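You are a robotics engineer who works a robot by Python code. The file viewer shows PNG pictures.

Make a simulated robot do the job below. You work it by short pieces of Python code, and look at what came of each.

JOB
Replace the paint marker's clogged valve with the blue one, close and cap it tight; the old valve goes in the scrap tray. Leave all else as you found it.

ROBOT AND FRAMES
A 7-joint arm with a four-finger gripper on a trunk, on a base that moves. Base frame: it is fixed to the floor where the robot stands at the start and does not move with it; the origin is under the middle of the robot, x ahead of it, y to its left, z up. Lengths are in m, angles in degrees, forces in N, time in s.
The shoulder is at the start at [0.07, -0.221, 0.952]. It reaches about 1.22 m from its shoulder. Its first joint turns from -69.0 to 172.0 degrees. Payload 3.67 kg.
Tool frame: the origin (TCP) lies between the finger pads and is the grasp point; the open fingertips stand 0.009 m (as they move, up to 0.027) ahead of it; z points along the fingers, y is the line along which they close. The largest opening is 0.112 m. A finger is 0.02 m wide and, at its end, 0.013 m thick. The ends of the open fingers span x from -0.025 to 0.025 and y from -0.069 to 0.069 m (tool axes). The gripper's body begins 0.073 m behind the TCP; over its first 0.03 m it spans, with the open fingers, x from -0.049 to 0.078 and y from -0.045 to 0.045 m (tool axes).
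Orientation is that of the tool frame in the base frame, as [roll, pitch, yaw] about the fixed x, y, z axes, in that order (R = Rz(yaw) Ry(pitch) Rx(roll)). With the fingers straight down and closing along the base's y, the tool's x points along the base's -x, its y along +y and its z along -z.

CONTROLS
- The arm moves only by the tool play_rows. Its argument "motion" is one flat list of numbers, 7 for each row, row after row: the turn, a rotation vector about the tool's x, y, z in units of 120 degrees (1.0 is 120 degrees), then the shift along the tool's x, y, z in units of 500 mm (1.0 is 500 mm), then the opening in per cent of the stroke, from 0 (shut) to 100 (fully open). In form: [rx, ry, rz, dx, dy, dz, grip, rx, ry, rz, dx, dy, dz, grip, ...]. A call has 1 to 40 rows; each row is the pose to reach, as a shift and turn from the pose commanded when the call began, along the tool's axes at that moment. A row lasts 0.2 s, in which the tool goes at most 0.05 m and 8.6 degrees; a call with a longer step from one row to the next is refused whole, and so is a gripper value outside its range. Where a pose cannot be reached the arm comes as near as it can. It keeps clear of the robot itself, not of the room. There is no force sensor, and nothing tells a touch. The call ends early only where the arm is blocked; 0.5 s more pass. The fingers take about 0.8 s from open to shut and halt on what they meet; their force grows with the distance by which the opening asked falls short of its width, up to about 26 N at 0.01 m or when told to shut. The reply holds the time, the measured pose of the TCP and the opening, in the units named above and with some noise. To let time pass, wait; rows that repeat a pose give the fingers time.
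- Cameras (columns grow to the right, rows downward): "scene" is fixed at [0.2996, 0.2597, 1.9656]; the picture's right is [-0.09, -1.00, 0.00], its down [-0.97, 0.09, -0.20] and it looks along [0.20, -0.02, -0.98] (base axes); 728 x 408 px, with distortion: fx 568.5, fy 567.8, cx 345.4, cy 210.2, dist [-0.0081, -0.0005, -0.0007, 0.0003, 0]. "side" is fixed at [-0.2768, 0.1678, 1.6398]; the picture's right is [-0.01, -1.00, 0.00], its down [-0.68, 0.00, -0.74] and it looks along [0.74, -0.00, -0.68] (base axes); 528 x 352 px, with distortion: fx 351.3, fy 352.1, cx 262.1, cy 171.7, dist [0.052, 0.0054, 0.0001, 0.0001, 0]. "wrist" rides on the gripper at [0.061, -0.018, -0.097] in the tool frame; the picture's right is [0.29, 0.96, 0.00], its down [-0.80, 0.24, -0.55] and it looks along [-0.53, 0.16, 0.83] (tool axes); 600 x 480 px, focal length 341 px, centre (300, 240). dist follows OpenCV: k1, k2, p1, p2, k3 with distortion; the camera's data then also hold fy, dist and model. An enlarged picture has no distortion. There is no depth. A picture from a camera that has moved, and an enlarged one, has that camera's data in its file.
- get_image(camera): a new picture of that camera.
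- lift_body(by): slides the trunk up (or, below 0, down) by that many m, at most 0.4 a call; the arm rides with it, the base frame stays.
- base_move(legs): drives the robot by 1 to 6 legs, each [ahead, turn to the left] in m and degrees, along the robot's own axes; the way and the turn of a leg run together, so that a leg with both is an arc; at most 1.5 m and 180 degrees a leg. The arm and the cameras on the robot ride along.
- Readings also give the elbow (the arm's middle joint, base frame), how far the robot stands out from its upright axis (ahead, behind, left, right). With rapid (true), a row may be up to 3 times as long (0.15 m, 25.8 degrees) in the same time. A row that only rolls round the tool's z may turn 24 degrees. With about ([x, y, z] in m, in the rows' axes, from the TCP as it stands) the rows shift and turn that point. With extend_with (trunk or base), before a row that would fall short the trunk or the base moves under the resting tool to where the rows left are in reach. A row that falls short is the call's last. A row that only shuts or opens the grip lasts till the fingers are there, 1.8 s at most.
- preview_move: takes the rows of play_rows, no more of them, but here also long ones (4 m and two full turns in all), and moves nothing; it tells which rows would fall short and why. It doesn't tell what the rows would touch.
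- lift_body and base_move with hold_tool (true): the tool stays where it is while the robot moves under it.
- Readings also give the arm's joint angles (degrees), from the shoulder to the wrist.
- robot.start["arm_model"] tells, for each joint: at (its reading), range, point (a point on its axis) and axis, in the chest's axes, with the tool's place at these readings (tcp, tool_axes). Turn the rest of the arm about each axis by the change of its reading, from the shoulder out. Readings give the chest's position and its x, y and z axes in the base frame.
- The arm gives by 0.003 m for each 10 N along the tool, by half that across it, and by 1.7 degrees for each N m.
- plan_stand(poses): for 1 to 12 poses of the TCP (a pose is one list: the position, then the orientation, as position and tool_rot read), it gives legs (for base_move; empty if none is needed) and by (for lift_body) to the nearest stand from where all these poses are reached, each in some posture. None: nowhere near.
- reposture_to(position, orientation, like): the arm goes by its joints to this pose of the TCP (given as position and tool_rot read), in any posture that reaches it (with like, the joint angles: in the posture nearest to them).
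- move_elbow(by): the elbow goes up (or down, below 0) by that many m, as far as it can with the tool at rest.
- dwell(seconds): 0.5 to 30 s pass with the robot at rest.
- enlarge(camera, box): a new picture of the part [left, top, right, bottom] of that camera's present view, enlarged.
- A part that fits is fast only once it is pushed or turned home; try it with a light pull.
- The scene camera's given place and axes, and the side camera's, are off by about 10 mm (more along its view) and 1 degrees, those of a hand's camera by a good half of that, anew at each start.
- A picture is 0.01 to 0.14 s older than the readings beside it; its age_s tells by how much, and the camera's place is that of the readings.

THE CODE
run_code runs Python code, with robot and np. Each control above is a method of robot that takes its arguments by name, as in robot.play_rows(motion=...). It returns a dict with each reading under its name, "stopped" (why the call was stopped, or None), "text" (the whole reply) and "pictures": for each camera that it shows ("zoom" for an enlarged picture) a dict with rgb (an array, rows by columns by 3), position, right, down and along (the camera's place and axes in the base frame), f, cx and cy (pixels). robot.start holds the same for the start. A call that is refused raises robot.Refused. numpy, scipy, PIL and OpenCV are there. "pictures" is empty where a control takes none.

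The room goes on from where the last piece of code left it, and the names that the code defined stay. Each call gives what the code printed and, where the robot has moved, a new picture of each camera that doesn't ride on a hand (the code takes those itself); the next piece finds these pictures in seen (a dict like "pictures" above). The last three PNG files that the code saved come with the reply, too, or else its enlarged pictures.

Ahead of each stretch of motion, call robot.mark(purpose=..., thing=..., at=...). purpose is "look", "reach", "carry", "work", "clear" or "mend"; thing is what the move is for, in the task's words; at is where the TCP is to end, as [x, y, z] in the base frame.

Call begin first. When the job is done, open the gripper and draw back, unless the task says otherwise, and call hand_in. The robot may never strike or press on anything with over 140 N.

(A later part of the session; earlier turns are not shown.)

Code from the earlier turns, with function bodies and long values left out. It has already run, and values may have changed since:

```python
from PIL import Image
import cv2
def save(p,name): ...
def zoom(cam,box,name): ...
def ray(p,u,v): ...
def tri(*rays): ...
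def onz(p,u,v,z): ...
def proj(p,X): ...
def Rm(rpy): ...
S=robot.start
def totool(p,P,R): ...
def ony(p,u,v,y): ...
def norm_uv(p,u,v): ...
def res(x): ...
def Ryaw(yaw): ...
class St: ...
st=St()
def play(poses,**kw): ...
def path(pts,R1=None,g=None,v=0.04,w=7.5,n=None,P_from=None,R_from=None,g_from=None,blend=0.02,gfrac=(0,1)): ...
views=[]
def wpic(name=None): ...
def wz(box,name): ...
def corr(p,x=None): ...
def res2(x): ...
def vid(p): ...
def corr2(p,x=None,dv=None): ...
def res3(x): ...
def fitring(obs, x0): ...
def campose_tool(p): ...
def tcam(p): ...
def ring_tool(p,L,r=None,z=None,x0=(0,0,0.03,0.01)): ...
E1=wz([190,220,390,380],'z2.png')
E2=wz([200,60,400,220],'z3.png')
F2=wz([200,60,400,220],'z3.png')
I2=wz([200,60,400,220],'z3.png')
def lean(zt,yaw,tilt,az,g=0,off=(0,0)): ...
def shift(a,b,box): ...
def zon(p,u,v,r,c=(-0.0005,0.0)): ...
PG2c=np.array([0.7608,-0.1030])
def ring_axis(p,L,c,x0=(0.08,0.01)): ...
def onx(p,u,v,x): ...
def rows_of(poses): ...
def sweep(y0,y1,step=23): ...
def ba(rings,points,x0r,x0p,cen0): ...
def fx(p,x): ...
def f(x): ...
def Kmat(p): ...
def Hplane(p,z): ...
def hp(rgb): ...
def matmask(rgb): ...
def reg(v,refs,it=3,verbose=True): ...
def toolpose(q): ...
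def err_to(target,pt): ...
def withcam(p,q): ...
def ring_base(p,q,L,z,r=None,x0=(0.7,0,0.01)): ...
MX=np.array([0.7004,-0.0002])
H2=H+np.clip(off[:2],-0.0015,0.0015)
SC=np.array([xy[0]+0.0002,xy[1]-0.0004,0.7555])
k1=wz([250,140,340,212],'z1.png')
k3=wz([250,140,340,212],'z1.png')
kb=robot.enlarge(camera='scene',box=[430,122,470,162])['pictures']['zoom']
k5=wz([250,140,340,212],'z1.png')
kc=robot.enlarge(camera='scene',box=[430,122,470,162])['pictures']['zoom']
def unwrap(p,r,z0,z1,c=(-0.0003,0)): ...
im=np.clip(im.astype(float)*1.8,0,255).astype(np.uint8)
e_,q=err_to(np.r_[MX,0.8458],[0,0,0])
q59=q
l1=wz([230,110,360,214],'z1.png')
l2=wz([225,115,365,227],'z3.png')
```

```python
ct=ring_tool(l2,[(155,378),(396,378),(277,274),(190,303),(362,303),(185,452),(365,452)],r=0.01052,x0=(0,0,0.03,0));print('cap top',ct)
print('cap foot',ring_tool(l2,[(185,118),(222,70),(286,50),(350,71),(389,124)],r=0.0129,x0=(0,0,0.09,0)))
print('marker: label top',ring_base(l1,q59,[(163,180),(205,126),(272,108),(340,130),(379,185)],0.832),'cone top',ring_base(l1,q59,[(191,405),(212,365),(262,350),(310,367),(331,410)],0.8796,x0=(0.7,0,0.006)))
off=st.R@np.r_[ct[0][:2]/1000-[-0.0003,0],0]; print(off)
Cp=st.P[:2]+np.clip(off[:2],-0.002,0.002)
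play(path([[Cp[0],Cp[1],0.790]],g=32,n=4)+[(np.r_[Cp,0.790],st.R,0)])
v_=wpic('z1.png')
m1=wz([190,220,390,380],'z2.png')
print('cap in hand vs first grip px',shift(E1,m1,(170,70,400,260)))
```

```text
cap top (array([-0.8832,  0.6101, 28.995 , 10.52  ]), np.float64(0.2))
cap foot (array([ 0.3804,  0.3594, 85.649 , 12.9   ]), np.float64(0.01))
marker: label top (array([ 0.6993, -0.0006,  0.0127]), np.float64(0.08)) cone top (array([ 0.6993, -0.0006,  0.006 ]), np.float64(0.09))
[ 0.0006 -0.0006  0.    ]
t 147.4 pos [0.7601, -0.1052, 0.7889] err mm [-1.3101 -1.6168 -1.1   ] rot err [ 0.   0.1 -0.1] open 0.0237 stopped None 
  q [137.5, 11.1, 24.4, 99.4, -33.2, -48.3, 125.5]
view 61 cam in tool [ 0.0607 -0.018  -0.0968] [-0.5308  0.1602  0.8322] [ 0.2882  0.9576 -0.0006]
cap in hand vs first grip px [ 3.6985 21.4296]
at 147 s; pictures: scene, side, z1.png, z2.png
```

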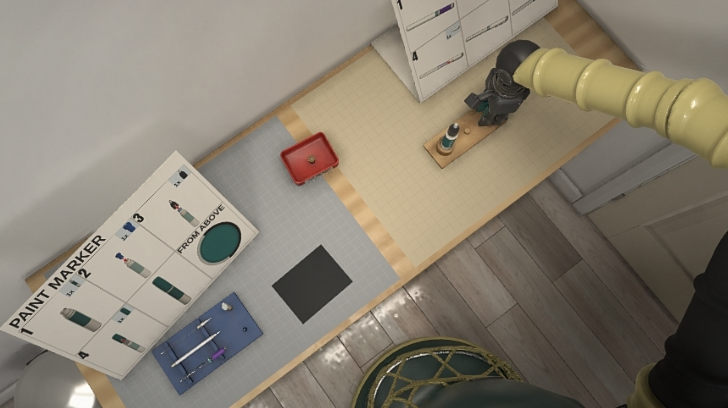

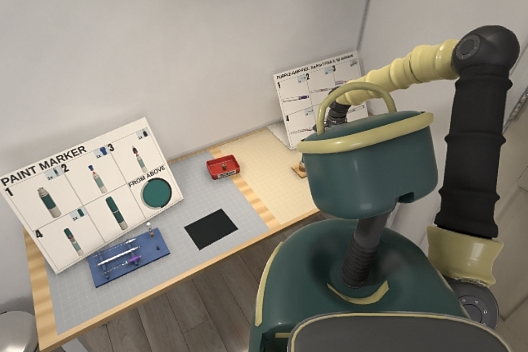

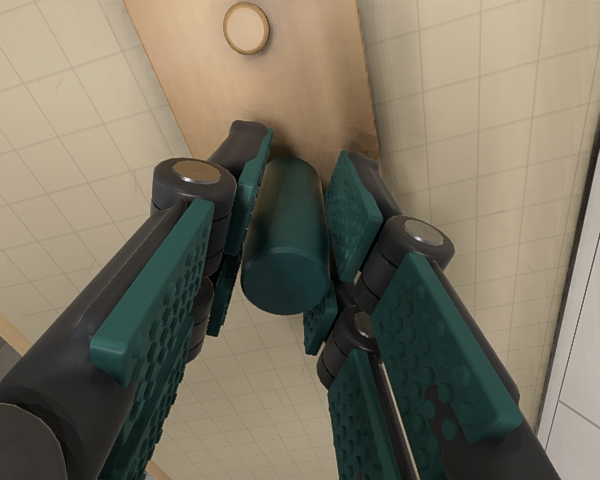

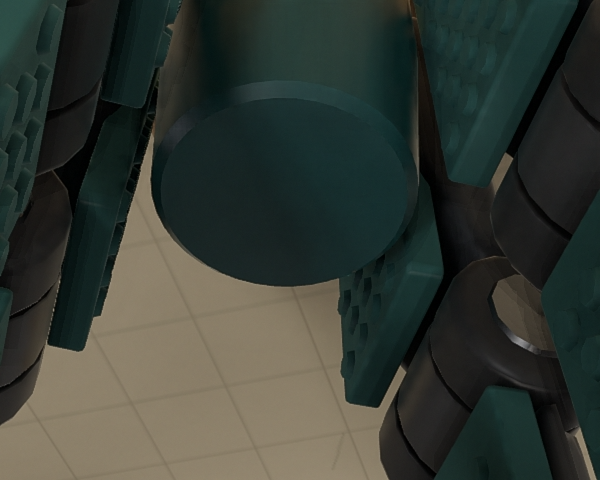

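```python
robot.mark(purpose='carry',thing="paint marker's cap onto the marker",at=[0.6997,0.0,0.881])
CM=np.array([0.6998,0.0003])
seg=[(np.r_[Cp,z_],st.R,0) for z_ in (0.794,0.808)]
seg+=path([[Cp[0],Cp[1],0.955],[CM[0],CM[1],0.955]],R1=Ryaw(120),v=0.04,blend=0.05,P_from=np.r_[Cp,0.808])
seg+=[(np.r_[CM,z_],Ryaw(120),0) for z_ in (0.950,0.940,0.930,0.924)]
play(seg)
e_,q=err_to(np.r_[0.6993,-0.0006,0.8367],[-0.0004,0.0001,0.0424]); q62=q
n1=wz([245,95,345,175],'z1.png'); save(views[-1],'z2.png')
```

```text
t 150.8 pos [0.7006, -0.0001, 0.9242] err mm [ 0.8 -0.4  0.2] rot err [ 0.09  0.05 -0.1 ] open 0.0237 stopped None 
  q [145.0, 11.2, 38.2, 100.6, -33.5, -60.4, 106.6]
view 62 cam in tool [ 0.0607 -0.0193 -0.0969] [-0.5306  0.1604  0.8324] [0.29   0.9571 0.0006]
reg 497 patches, med px 0.038 dx [-0.3363  1.6608 -0.6227 -3.329  -3.8157  0.7962]
true-cmd [-0.1421 -0.0247 -0.1602] tilt [-0.22 -0.16 -0.03] target - point [ -0.7637  -0.4183 -44.7422]
at 151 s; pictures: scene, side, z1.png, z2.png
```

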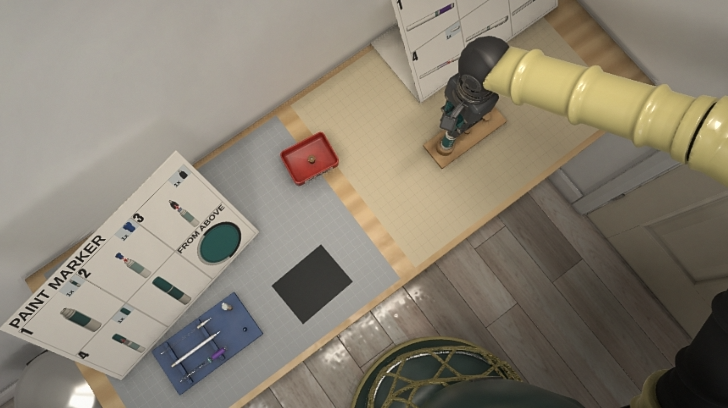

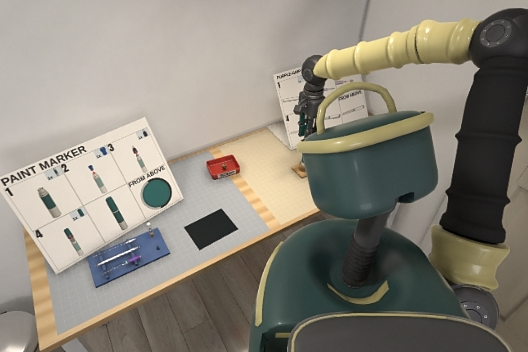

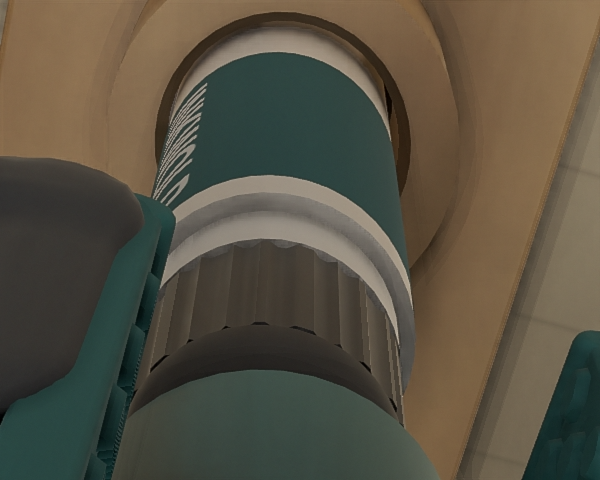

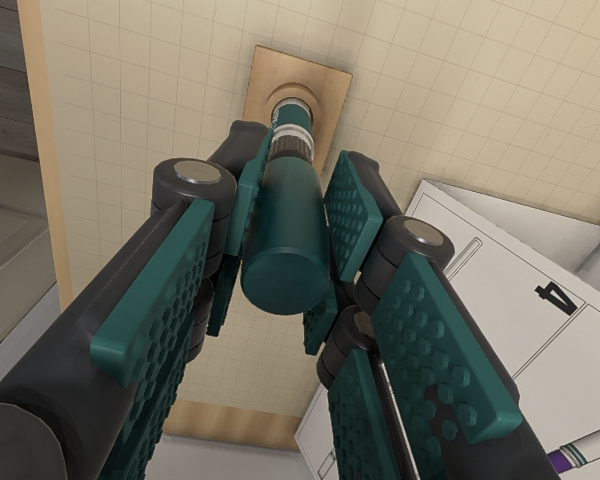

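```python
CM=CM+np.array([-0.0005,-0.0003])
play([(np.r_[CM,z_],st.R,0) for z_ in (0.920,0.913,0.906,0.899,0.893,0.890)])
e_,q=err_to(np.r_[0.6993,-0.0006,0.8367],[-0.0004,0.0001,0.0424])
n2=wz([255,125,335,189],'z1.png')
```

```text
t 152.5 pos [0.698, -0.0004, 0.8898] err mm [-1.3 -0.4 -0.2] rot err [0.09 0.05 0.1 ] open 0.0237 stopped None 
  q [143.4, 10.6, 37.0, 102.3, -34.6, -56.9, 107.4]
view 63 cam in tool [ 0.0603 -0.0189 -0.0979] [-0.5321  0.1593  0.8316] [0.2871 0.9579 0.0003]
reg 538 patches, med px 0.044 dx [ 0.61    1.4855 -1.9462 -2.9201 -3.2598  0.376 ]
true-cmd [-0.8316 -0.6247 -0.8409] tilt [-0.23 -0.19 -0.02] target - point [  0.4024   0.4935 -10.0619]
at 152 s; pictures: scene, side, z1.png
```

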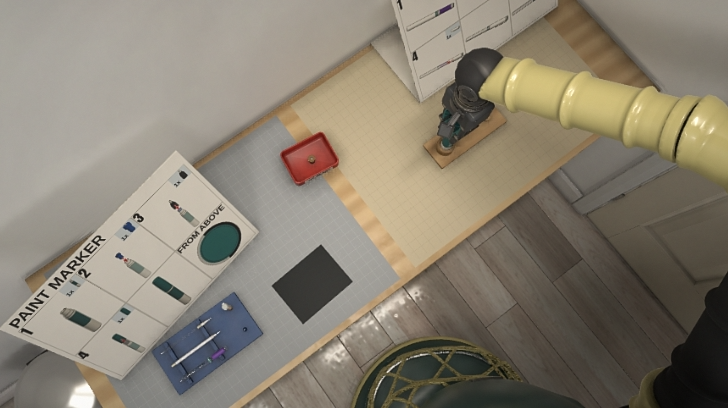

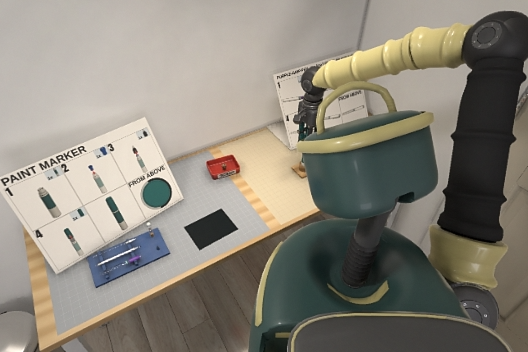

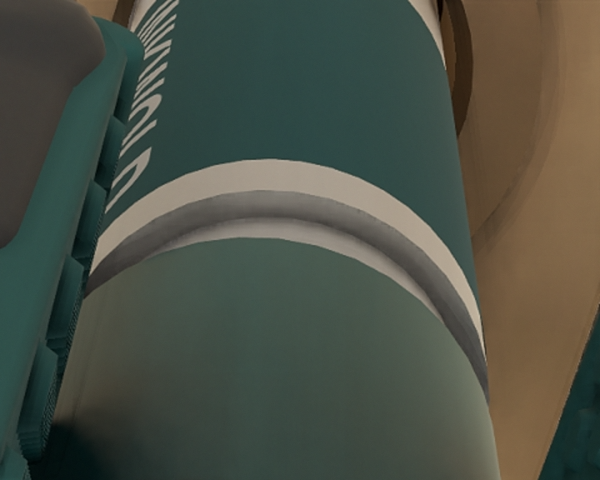

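```python
robot.mark(purpose='work',thing="paint marker's cap: press home",at=[CM[0],CM[1],0.873])
CM=CM+np.array([0.0004,0.0003])
play([(np.r_[CM,z_],st.R,0) for z_ in (0.887,0.883,0.879,0.8755,0.873,0.873)])
e_,q=err_to(np.r_[0.6993,-0.0006,0.8367],[-0.0004,0.0001,0.0424])
n3=wz([200,60,400,220],'z1.png')
n4=wz([255,125,335,189],'z2.png')
m2=wz([190,220,390,380],'z3.png'); print('cap slip px',shift(m1,m2,(170,80,400,280)))
```

```text
t 153.8 pos [0.6998, 0.0005, 0.8798] err mm [0.1 0.2 6.8] rot err [ 0.01 -0.22 -0.1 ] open 0.0237 stopped None 
  q [142.7, 10.3, 36.9, 102.5, -35.3, -55.9, 108.0]
view 64 cam in tool [ 0.0612 -0.0195 -0.0968] [-0.5308  0.1597  0.8323] [0.29   0.9571 0.0012]
reg 570 patches, med px 0.046 dx [ 0.177   1.0258 -0.34   -2.1353 -4.0723 -0.0429]
true-cmd [-0.8317  0.2406  6.5569] tilt [-0.25 -0.42 -0.08] target - point [-0.1656 -0.6607 -0.4618]
cap slip px [-1.1519 -1.2612]
at 154 s; pictures: scene, side, z1.png, z2.png, z3.png
```

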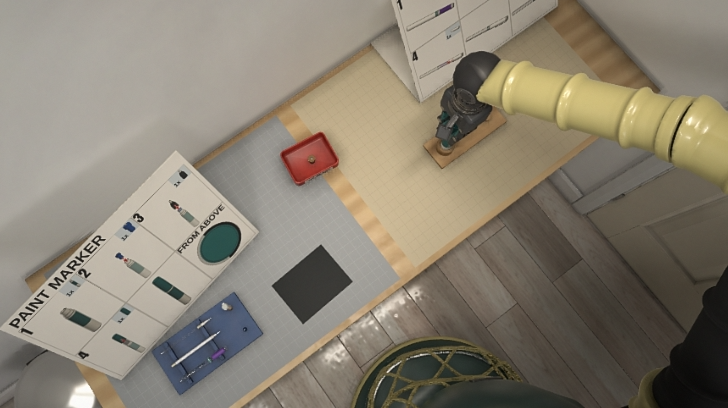

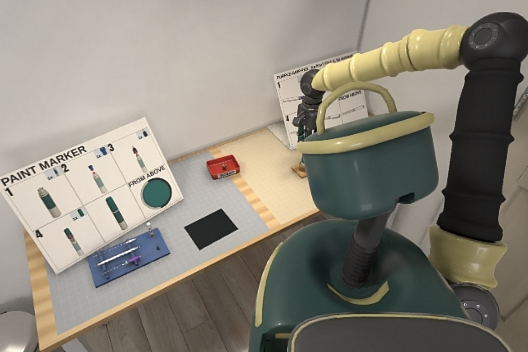

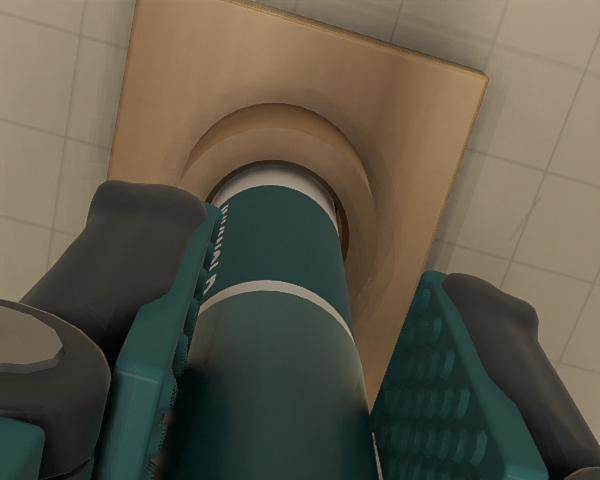

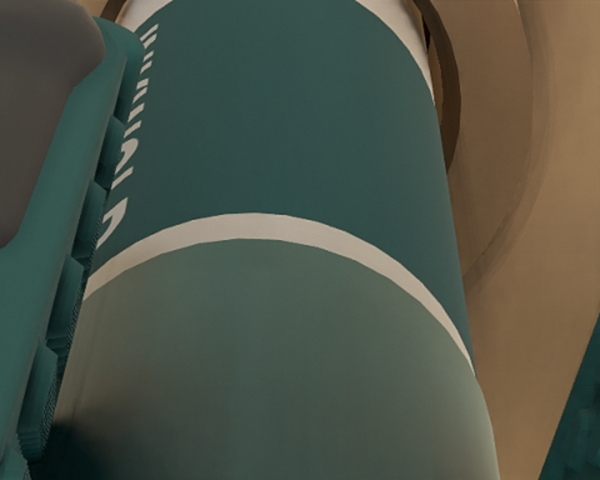

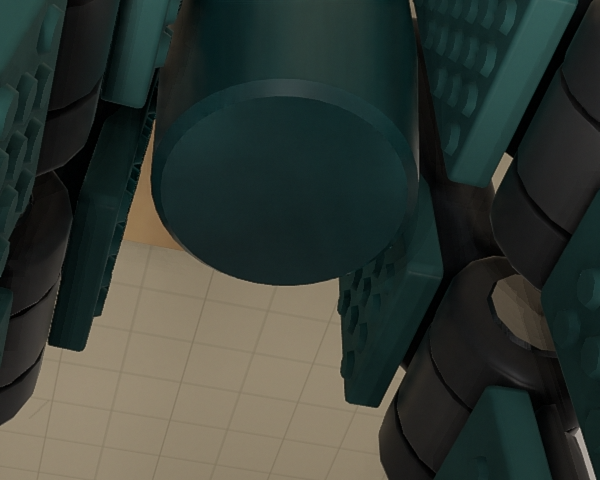

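```python
robot.mark(purpose='work',thing="paint marker's cap: light pull to check",at=[CM[0],CM[1],0.886])
play([(np.r_[CM,z_],st.R,0) for z_ in (0.877,0.882,0.885,0.886)])
e_,q=err_to(np.r_[0.6993,-0.0006,0.8367],[-0.0004,0.0001,0.0424])
n5=wz([200,60,400,220],'z1.png')
def band(p):
    a=np.asarray(p['rgb']).astype(float)[262:305,262:282,0].mean(1)
    lo1,lo2,hi=a[:6].mean(),a[-6:].mean(),a.max()
    i=np.argmax(a); 
    def cross(rng,th):
        for k in rng:
            if (a[k]-th)*(a[k+1]-th)<=0: return 262.5+k+(th-a[k])/(a[k+1]-a[k])
    v0=cross(range(0,i),(lo1+hi)/2); v1=cross(range(i,len(a)-1),(lo2+hi)/2)
    return round(v0,2),round(v1,2),round(zon(p,272,v0,0.0129)-zon(p,272,v1,0.0129),2)
for n_,p in [('first grip',E2),('first lift',F2),('first pressed',H2 if isinstance(H2,dict) else I2),('now pressed',n3),('now lifted',n5)]: print(n_,band(p))
```

```text
t 154.9 pos [0.6992, -0.0008, 0.885] err mm [-0.5 -1.1 -1. ] rot err [ 0.05 -0.09  0.1 ] open 0.0237 stopped None 
  q [143.2, 10.4, 36.9, 102.4, -34.8, -56.3, 107.6]
view 65 cam in tool [ 0.0613 -0.0192 -0.0971] [-0.5317  0.1602  0.8317] [ 0.288   0.9577 -0.0004]
reg 557 patches, med px 0.046 dx [ 0.4385  1.7027 -0.7191 -2.002  -2.7299 -0.4217]
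true-cmd [-0.9776 -0.2237 -1.2438] tilt [-0.18 -0.32 -0.02] target - point [ 0.0532 -0.2457 -5.6596]
first grip (np.float64(276.16), np.float64(286.34), np.float64(4.1))
first lift (np.float64(276.16), np.float64(286.33), np.float64(4.1))
first pressed (np.float64(276.09), np.float64(286.28), np.float64(4.11))
now pressed (np.float64(280.41), np.float64(291.01), np.float64(4.18))
now lifted (np.float64(280.45), np.float64(291.09), np.float64(4.2))
at 155 s; pictures: scene, side, z1.png
```

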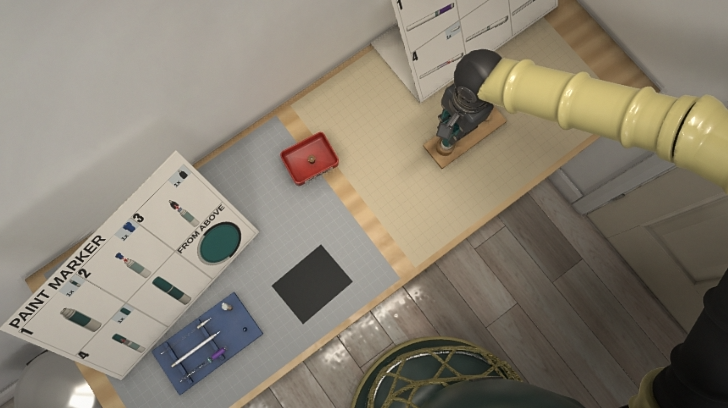

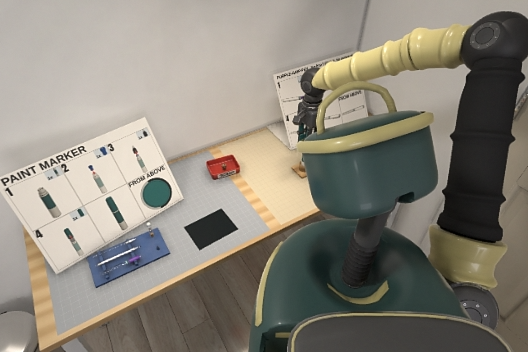

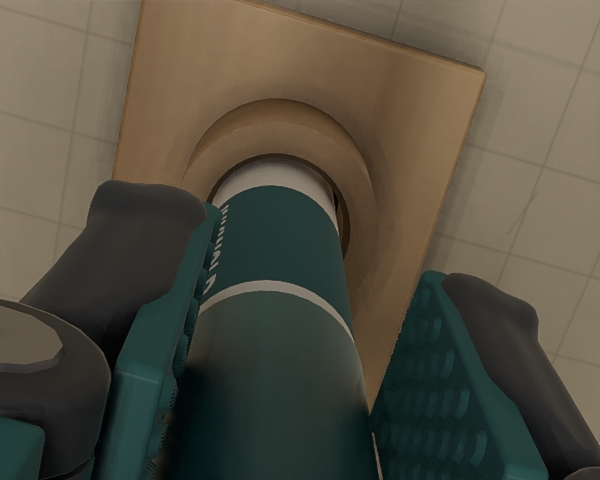

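```python
robot.mark(purpose='carry',thing="paint marker back down in its stand",at=[CM[0],CM[1],0.8795])
play([(np.r_[CM,z_],st.R,0) for z_ in (0.883,0.880,0.8793)])
robot.mark(purpose='clear',thing="paint marker",at=[0.63,-0.14,1.02])
P=st.P.copy()
seg=[(P,st.R,45)]+path([[P[0],P[1],0.99],[0.63,-0.14,1.02]],R1=Ryaw(150),g=100,g_from=45,v=0.045,blend=0.04,gfrac=(0.2,0.9))
play(seg)
wpic()
o1=robot.enlarge(camera='scene',box=[410,85,520,180])['pictures']['zoom'];save(o1,'z1.png')
o2=robot.enlarge(camera='scene',box=[265,122,355,195])['pictures']['zoom'];save(o2,'z2.png')
a_=np.asarray(S['pictures']['scene']['rgb']).astype(int); b_=np.asarray(robot.get_image(camera='scene')['pictures']['scene']['rgb']).astype(int)
Image.fromarray(np.clip(np.abs(a_-b_)*3,0,255).astype(np.uint8)).save('z3.png')
```

```text
t 155.6 pos [0.6996, 0.0011, 0.881] err mm [-0.1  0.8  1.7] rot err [-0.09 -0.05  0.1 ] open 0.0237 stopped None 
  q [142.9, 10.2, 36.7, 102.4, -34.8, -56.0, 107.6]
t 158.2 pos [0.6289, -0.141, 1.0196] err mm [-1.1 -1.  -0.4] rot err [ 0.14  0.04 -0.  ] open 0.1121 stopped None 
  q [154.5, 30.8, 40.6, 110.1, -41.3, -73.1, 77.1]
view 66 cam in tool [ 0.0615 -0.0186 -0.0972] [-0.532   0.1598  0.8316] [0.2887 0.9574 0.0006]
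at 158 s; pictures: scene, side, z1.png, z2.png, z3.png
```

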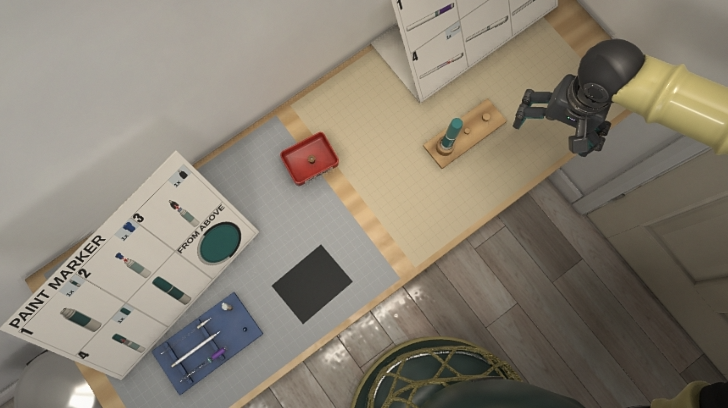

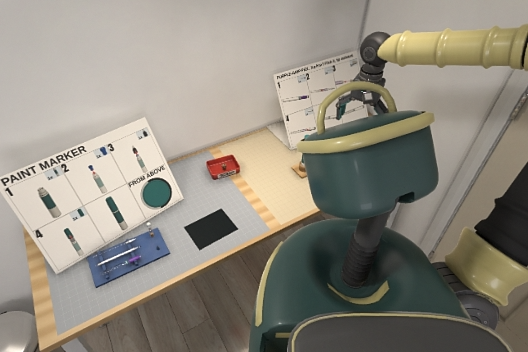

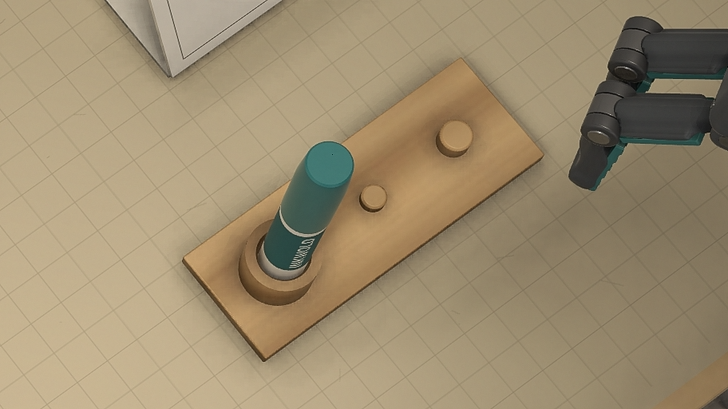

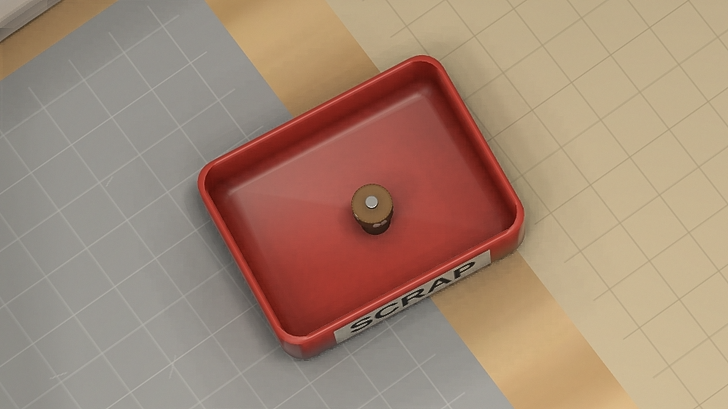

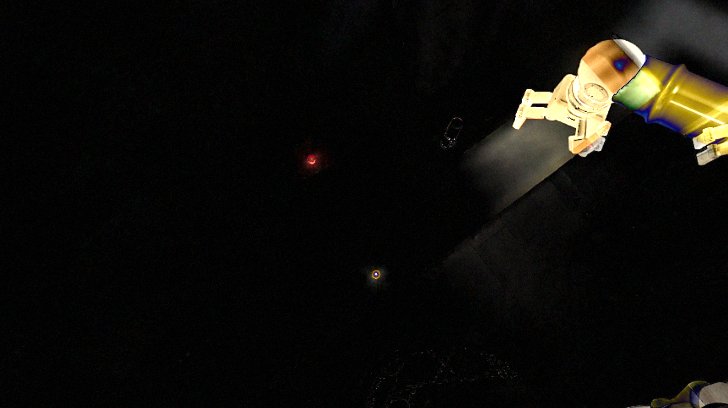

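Request:
hand_in()

```text
Handed in.
```

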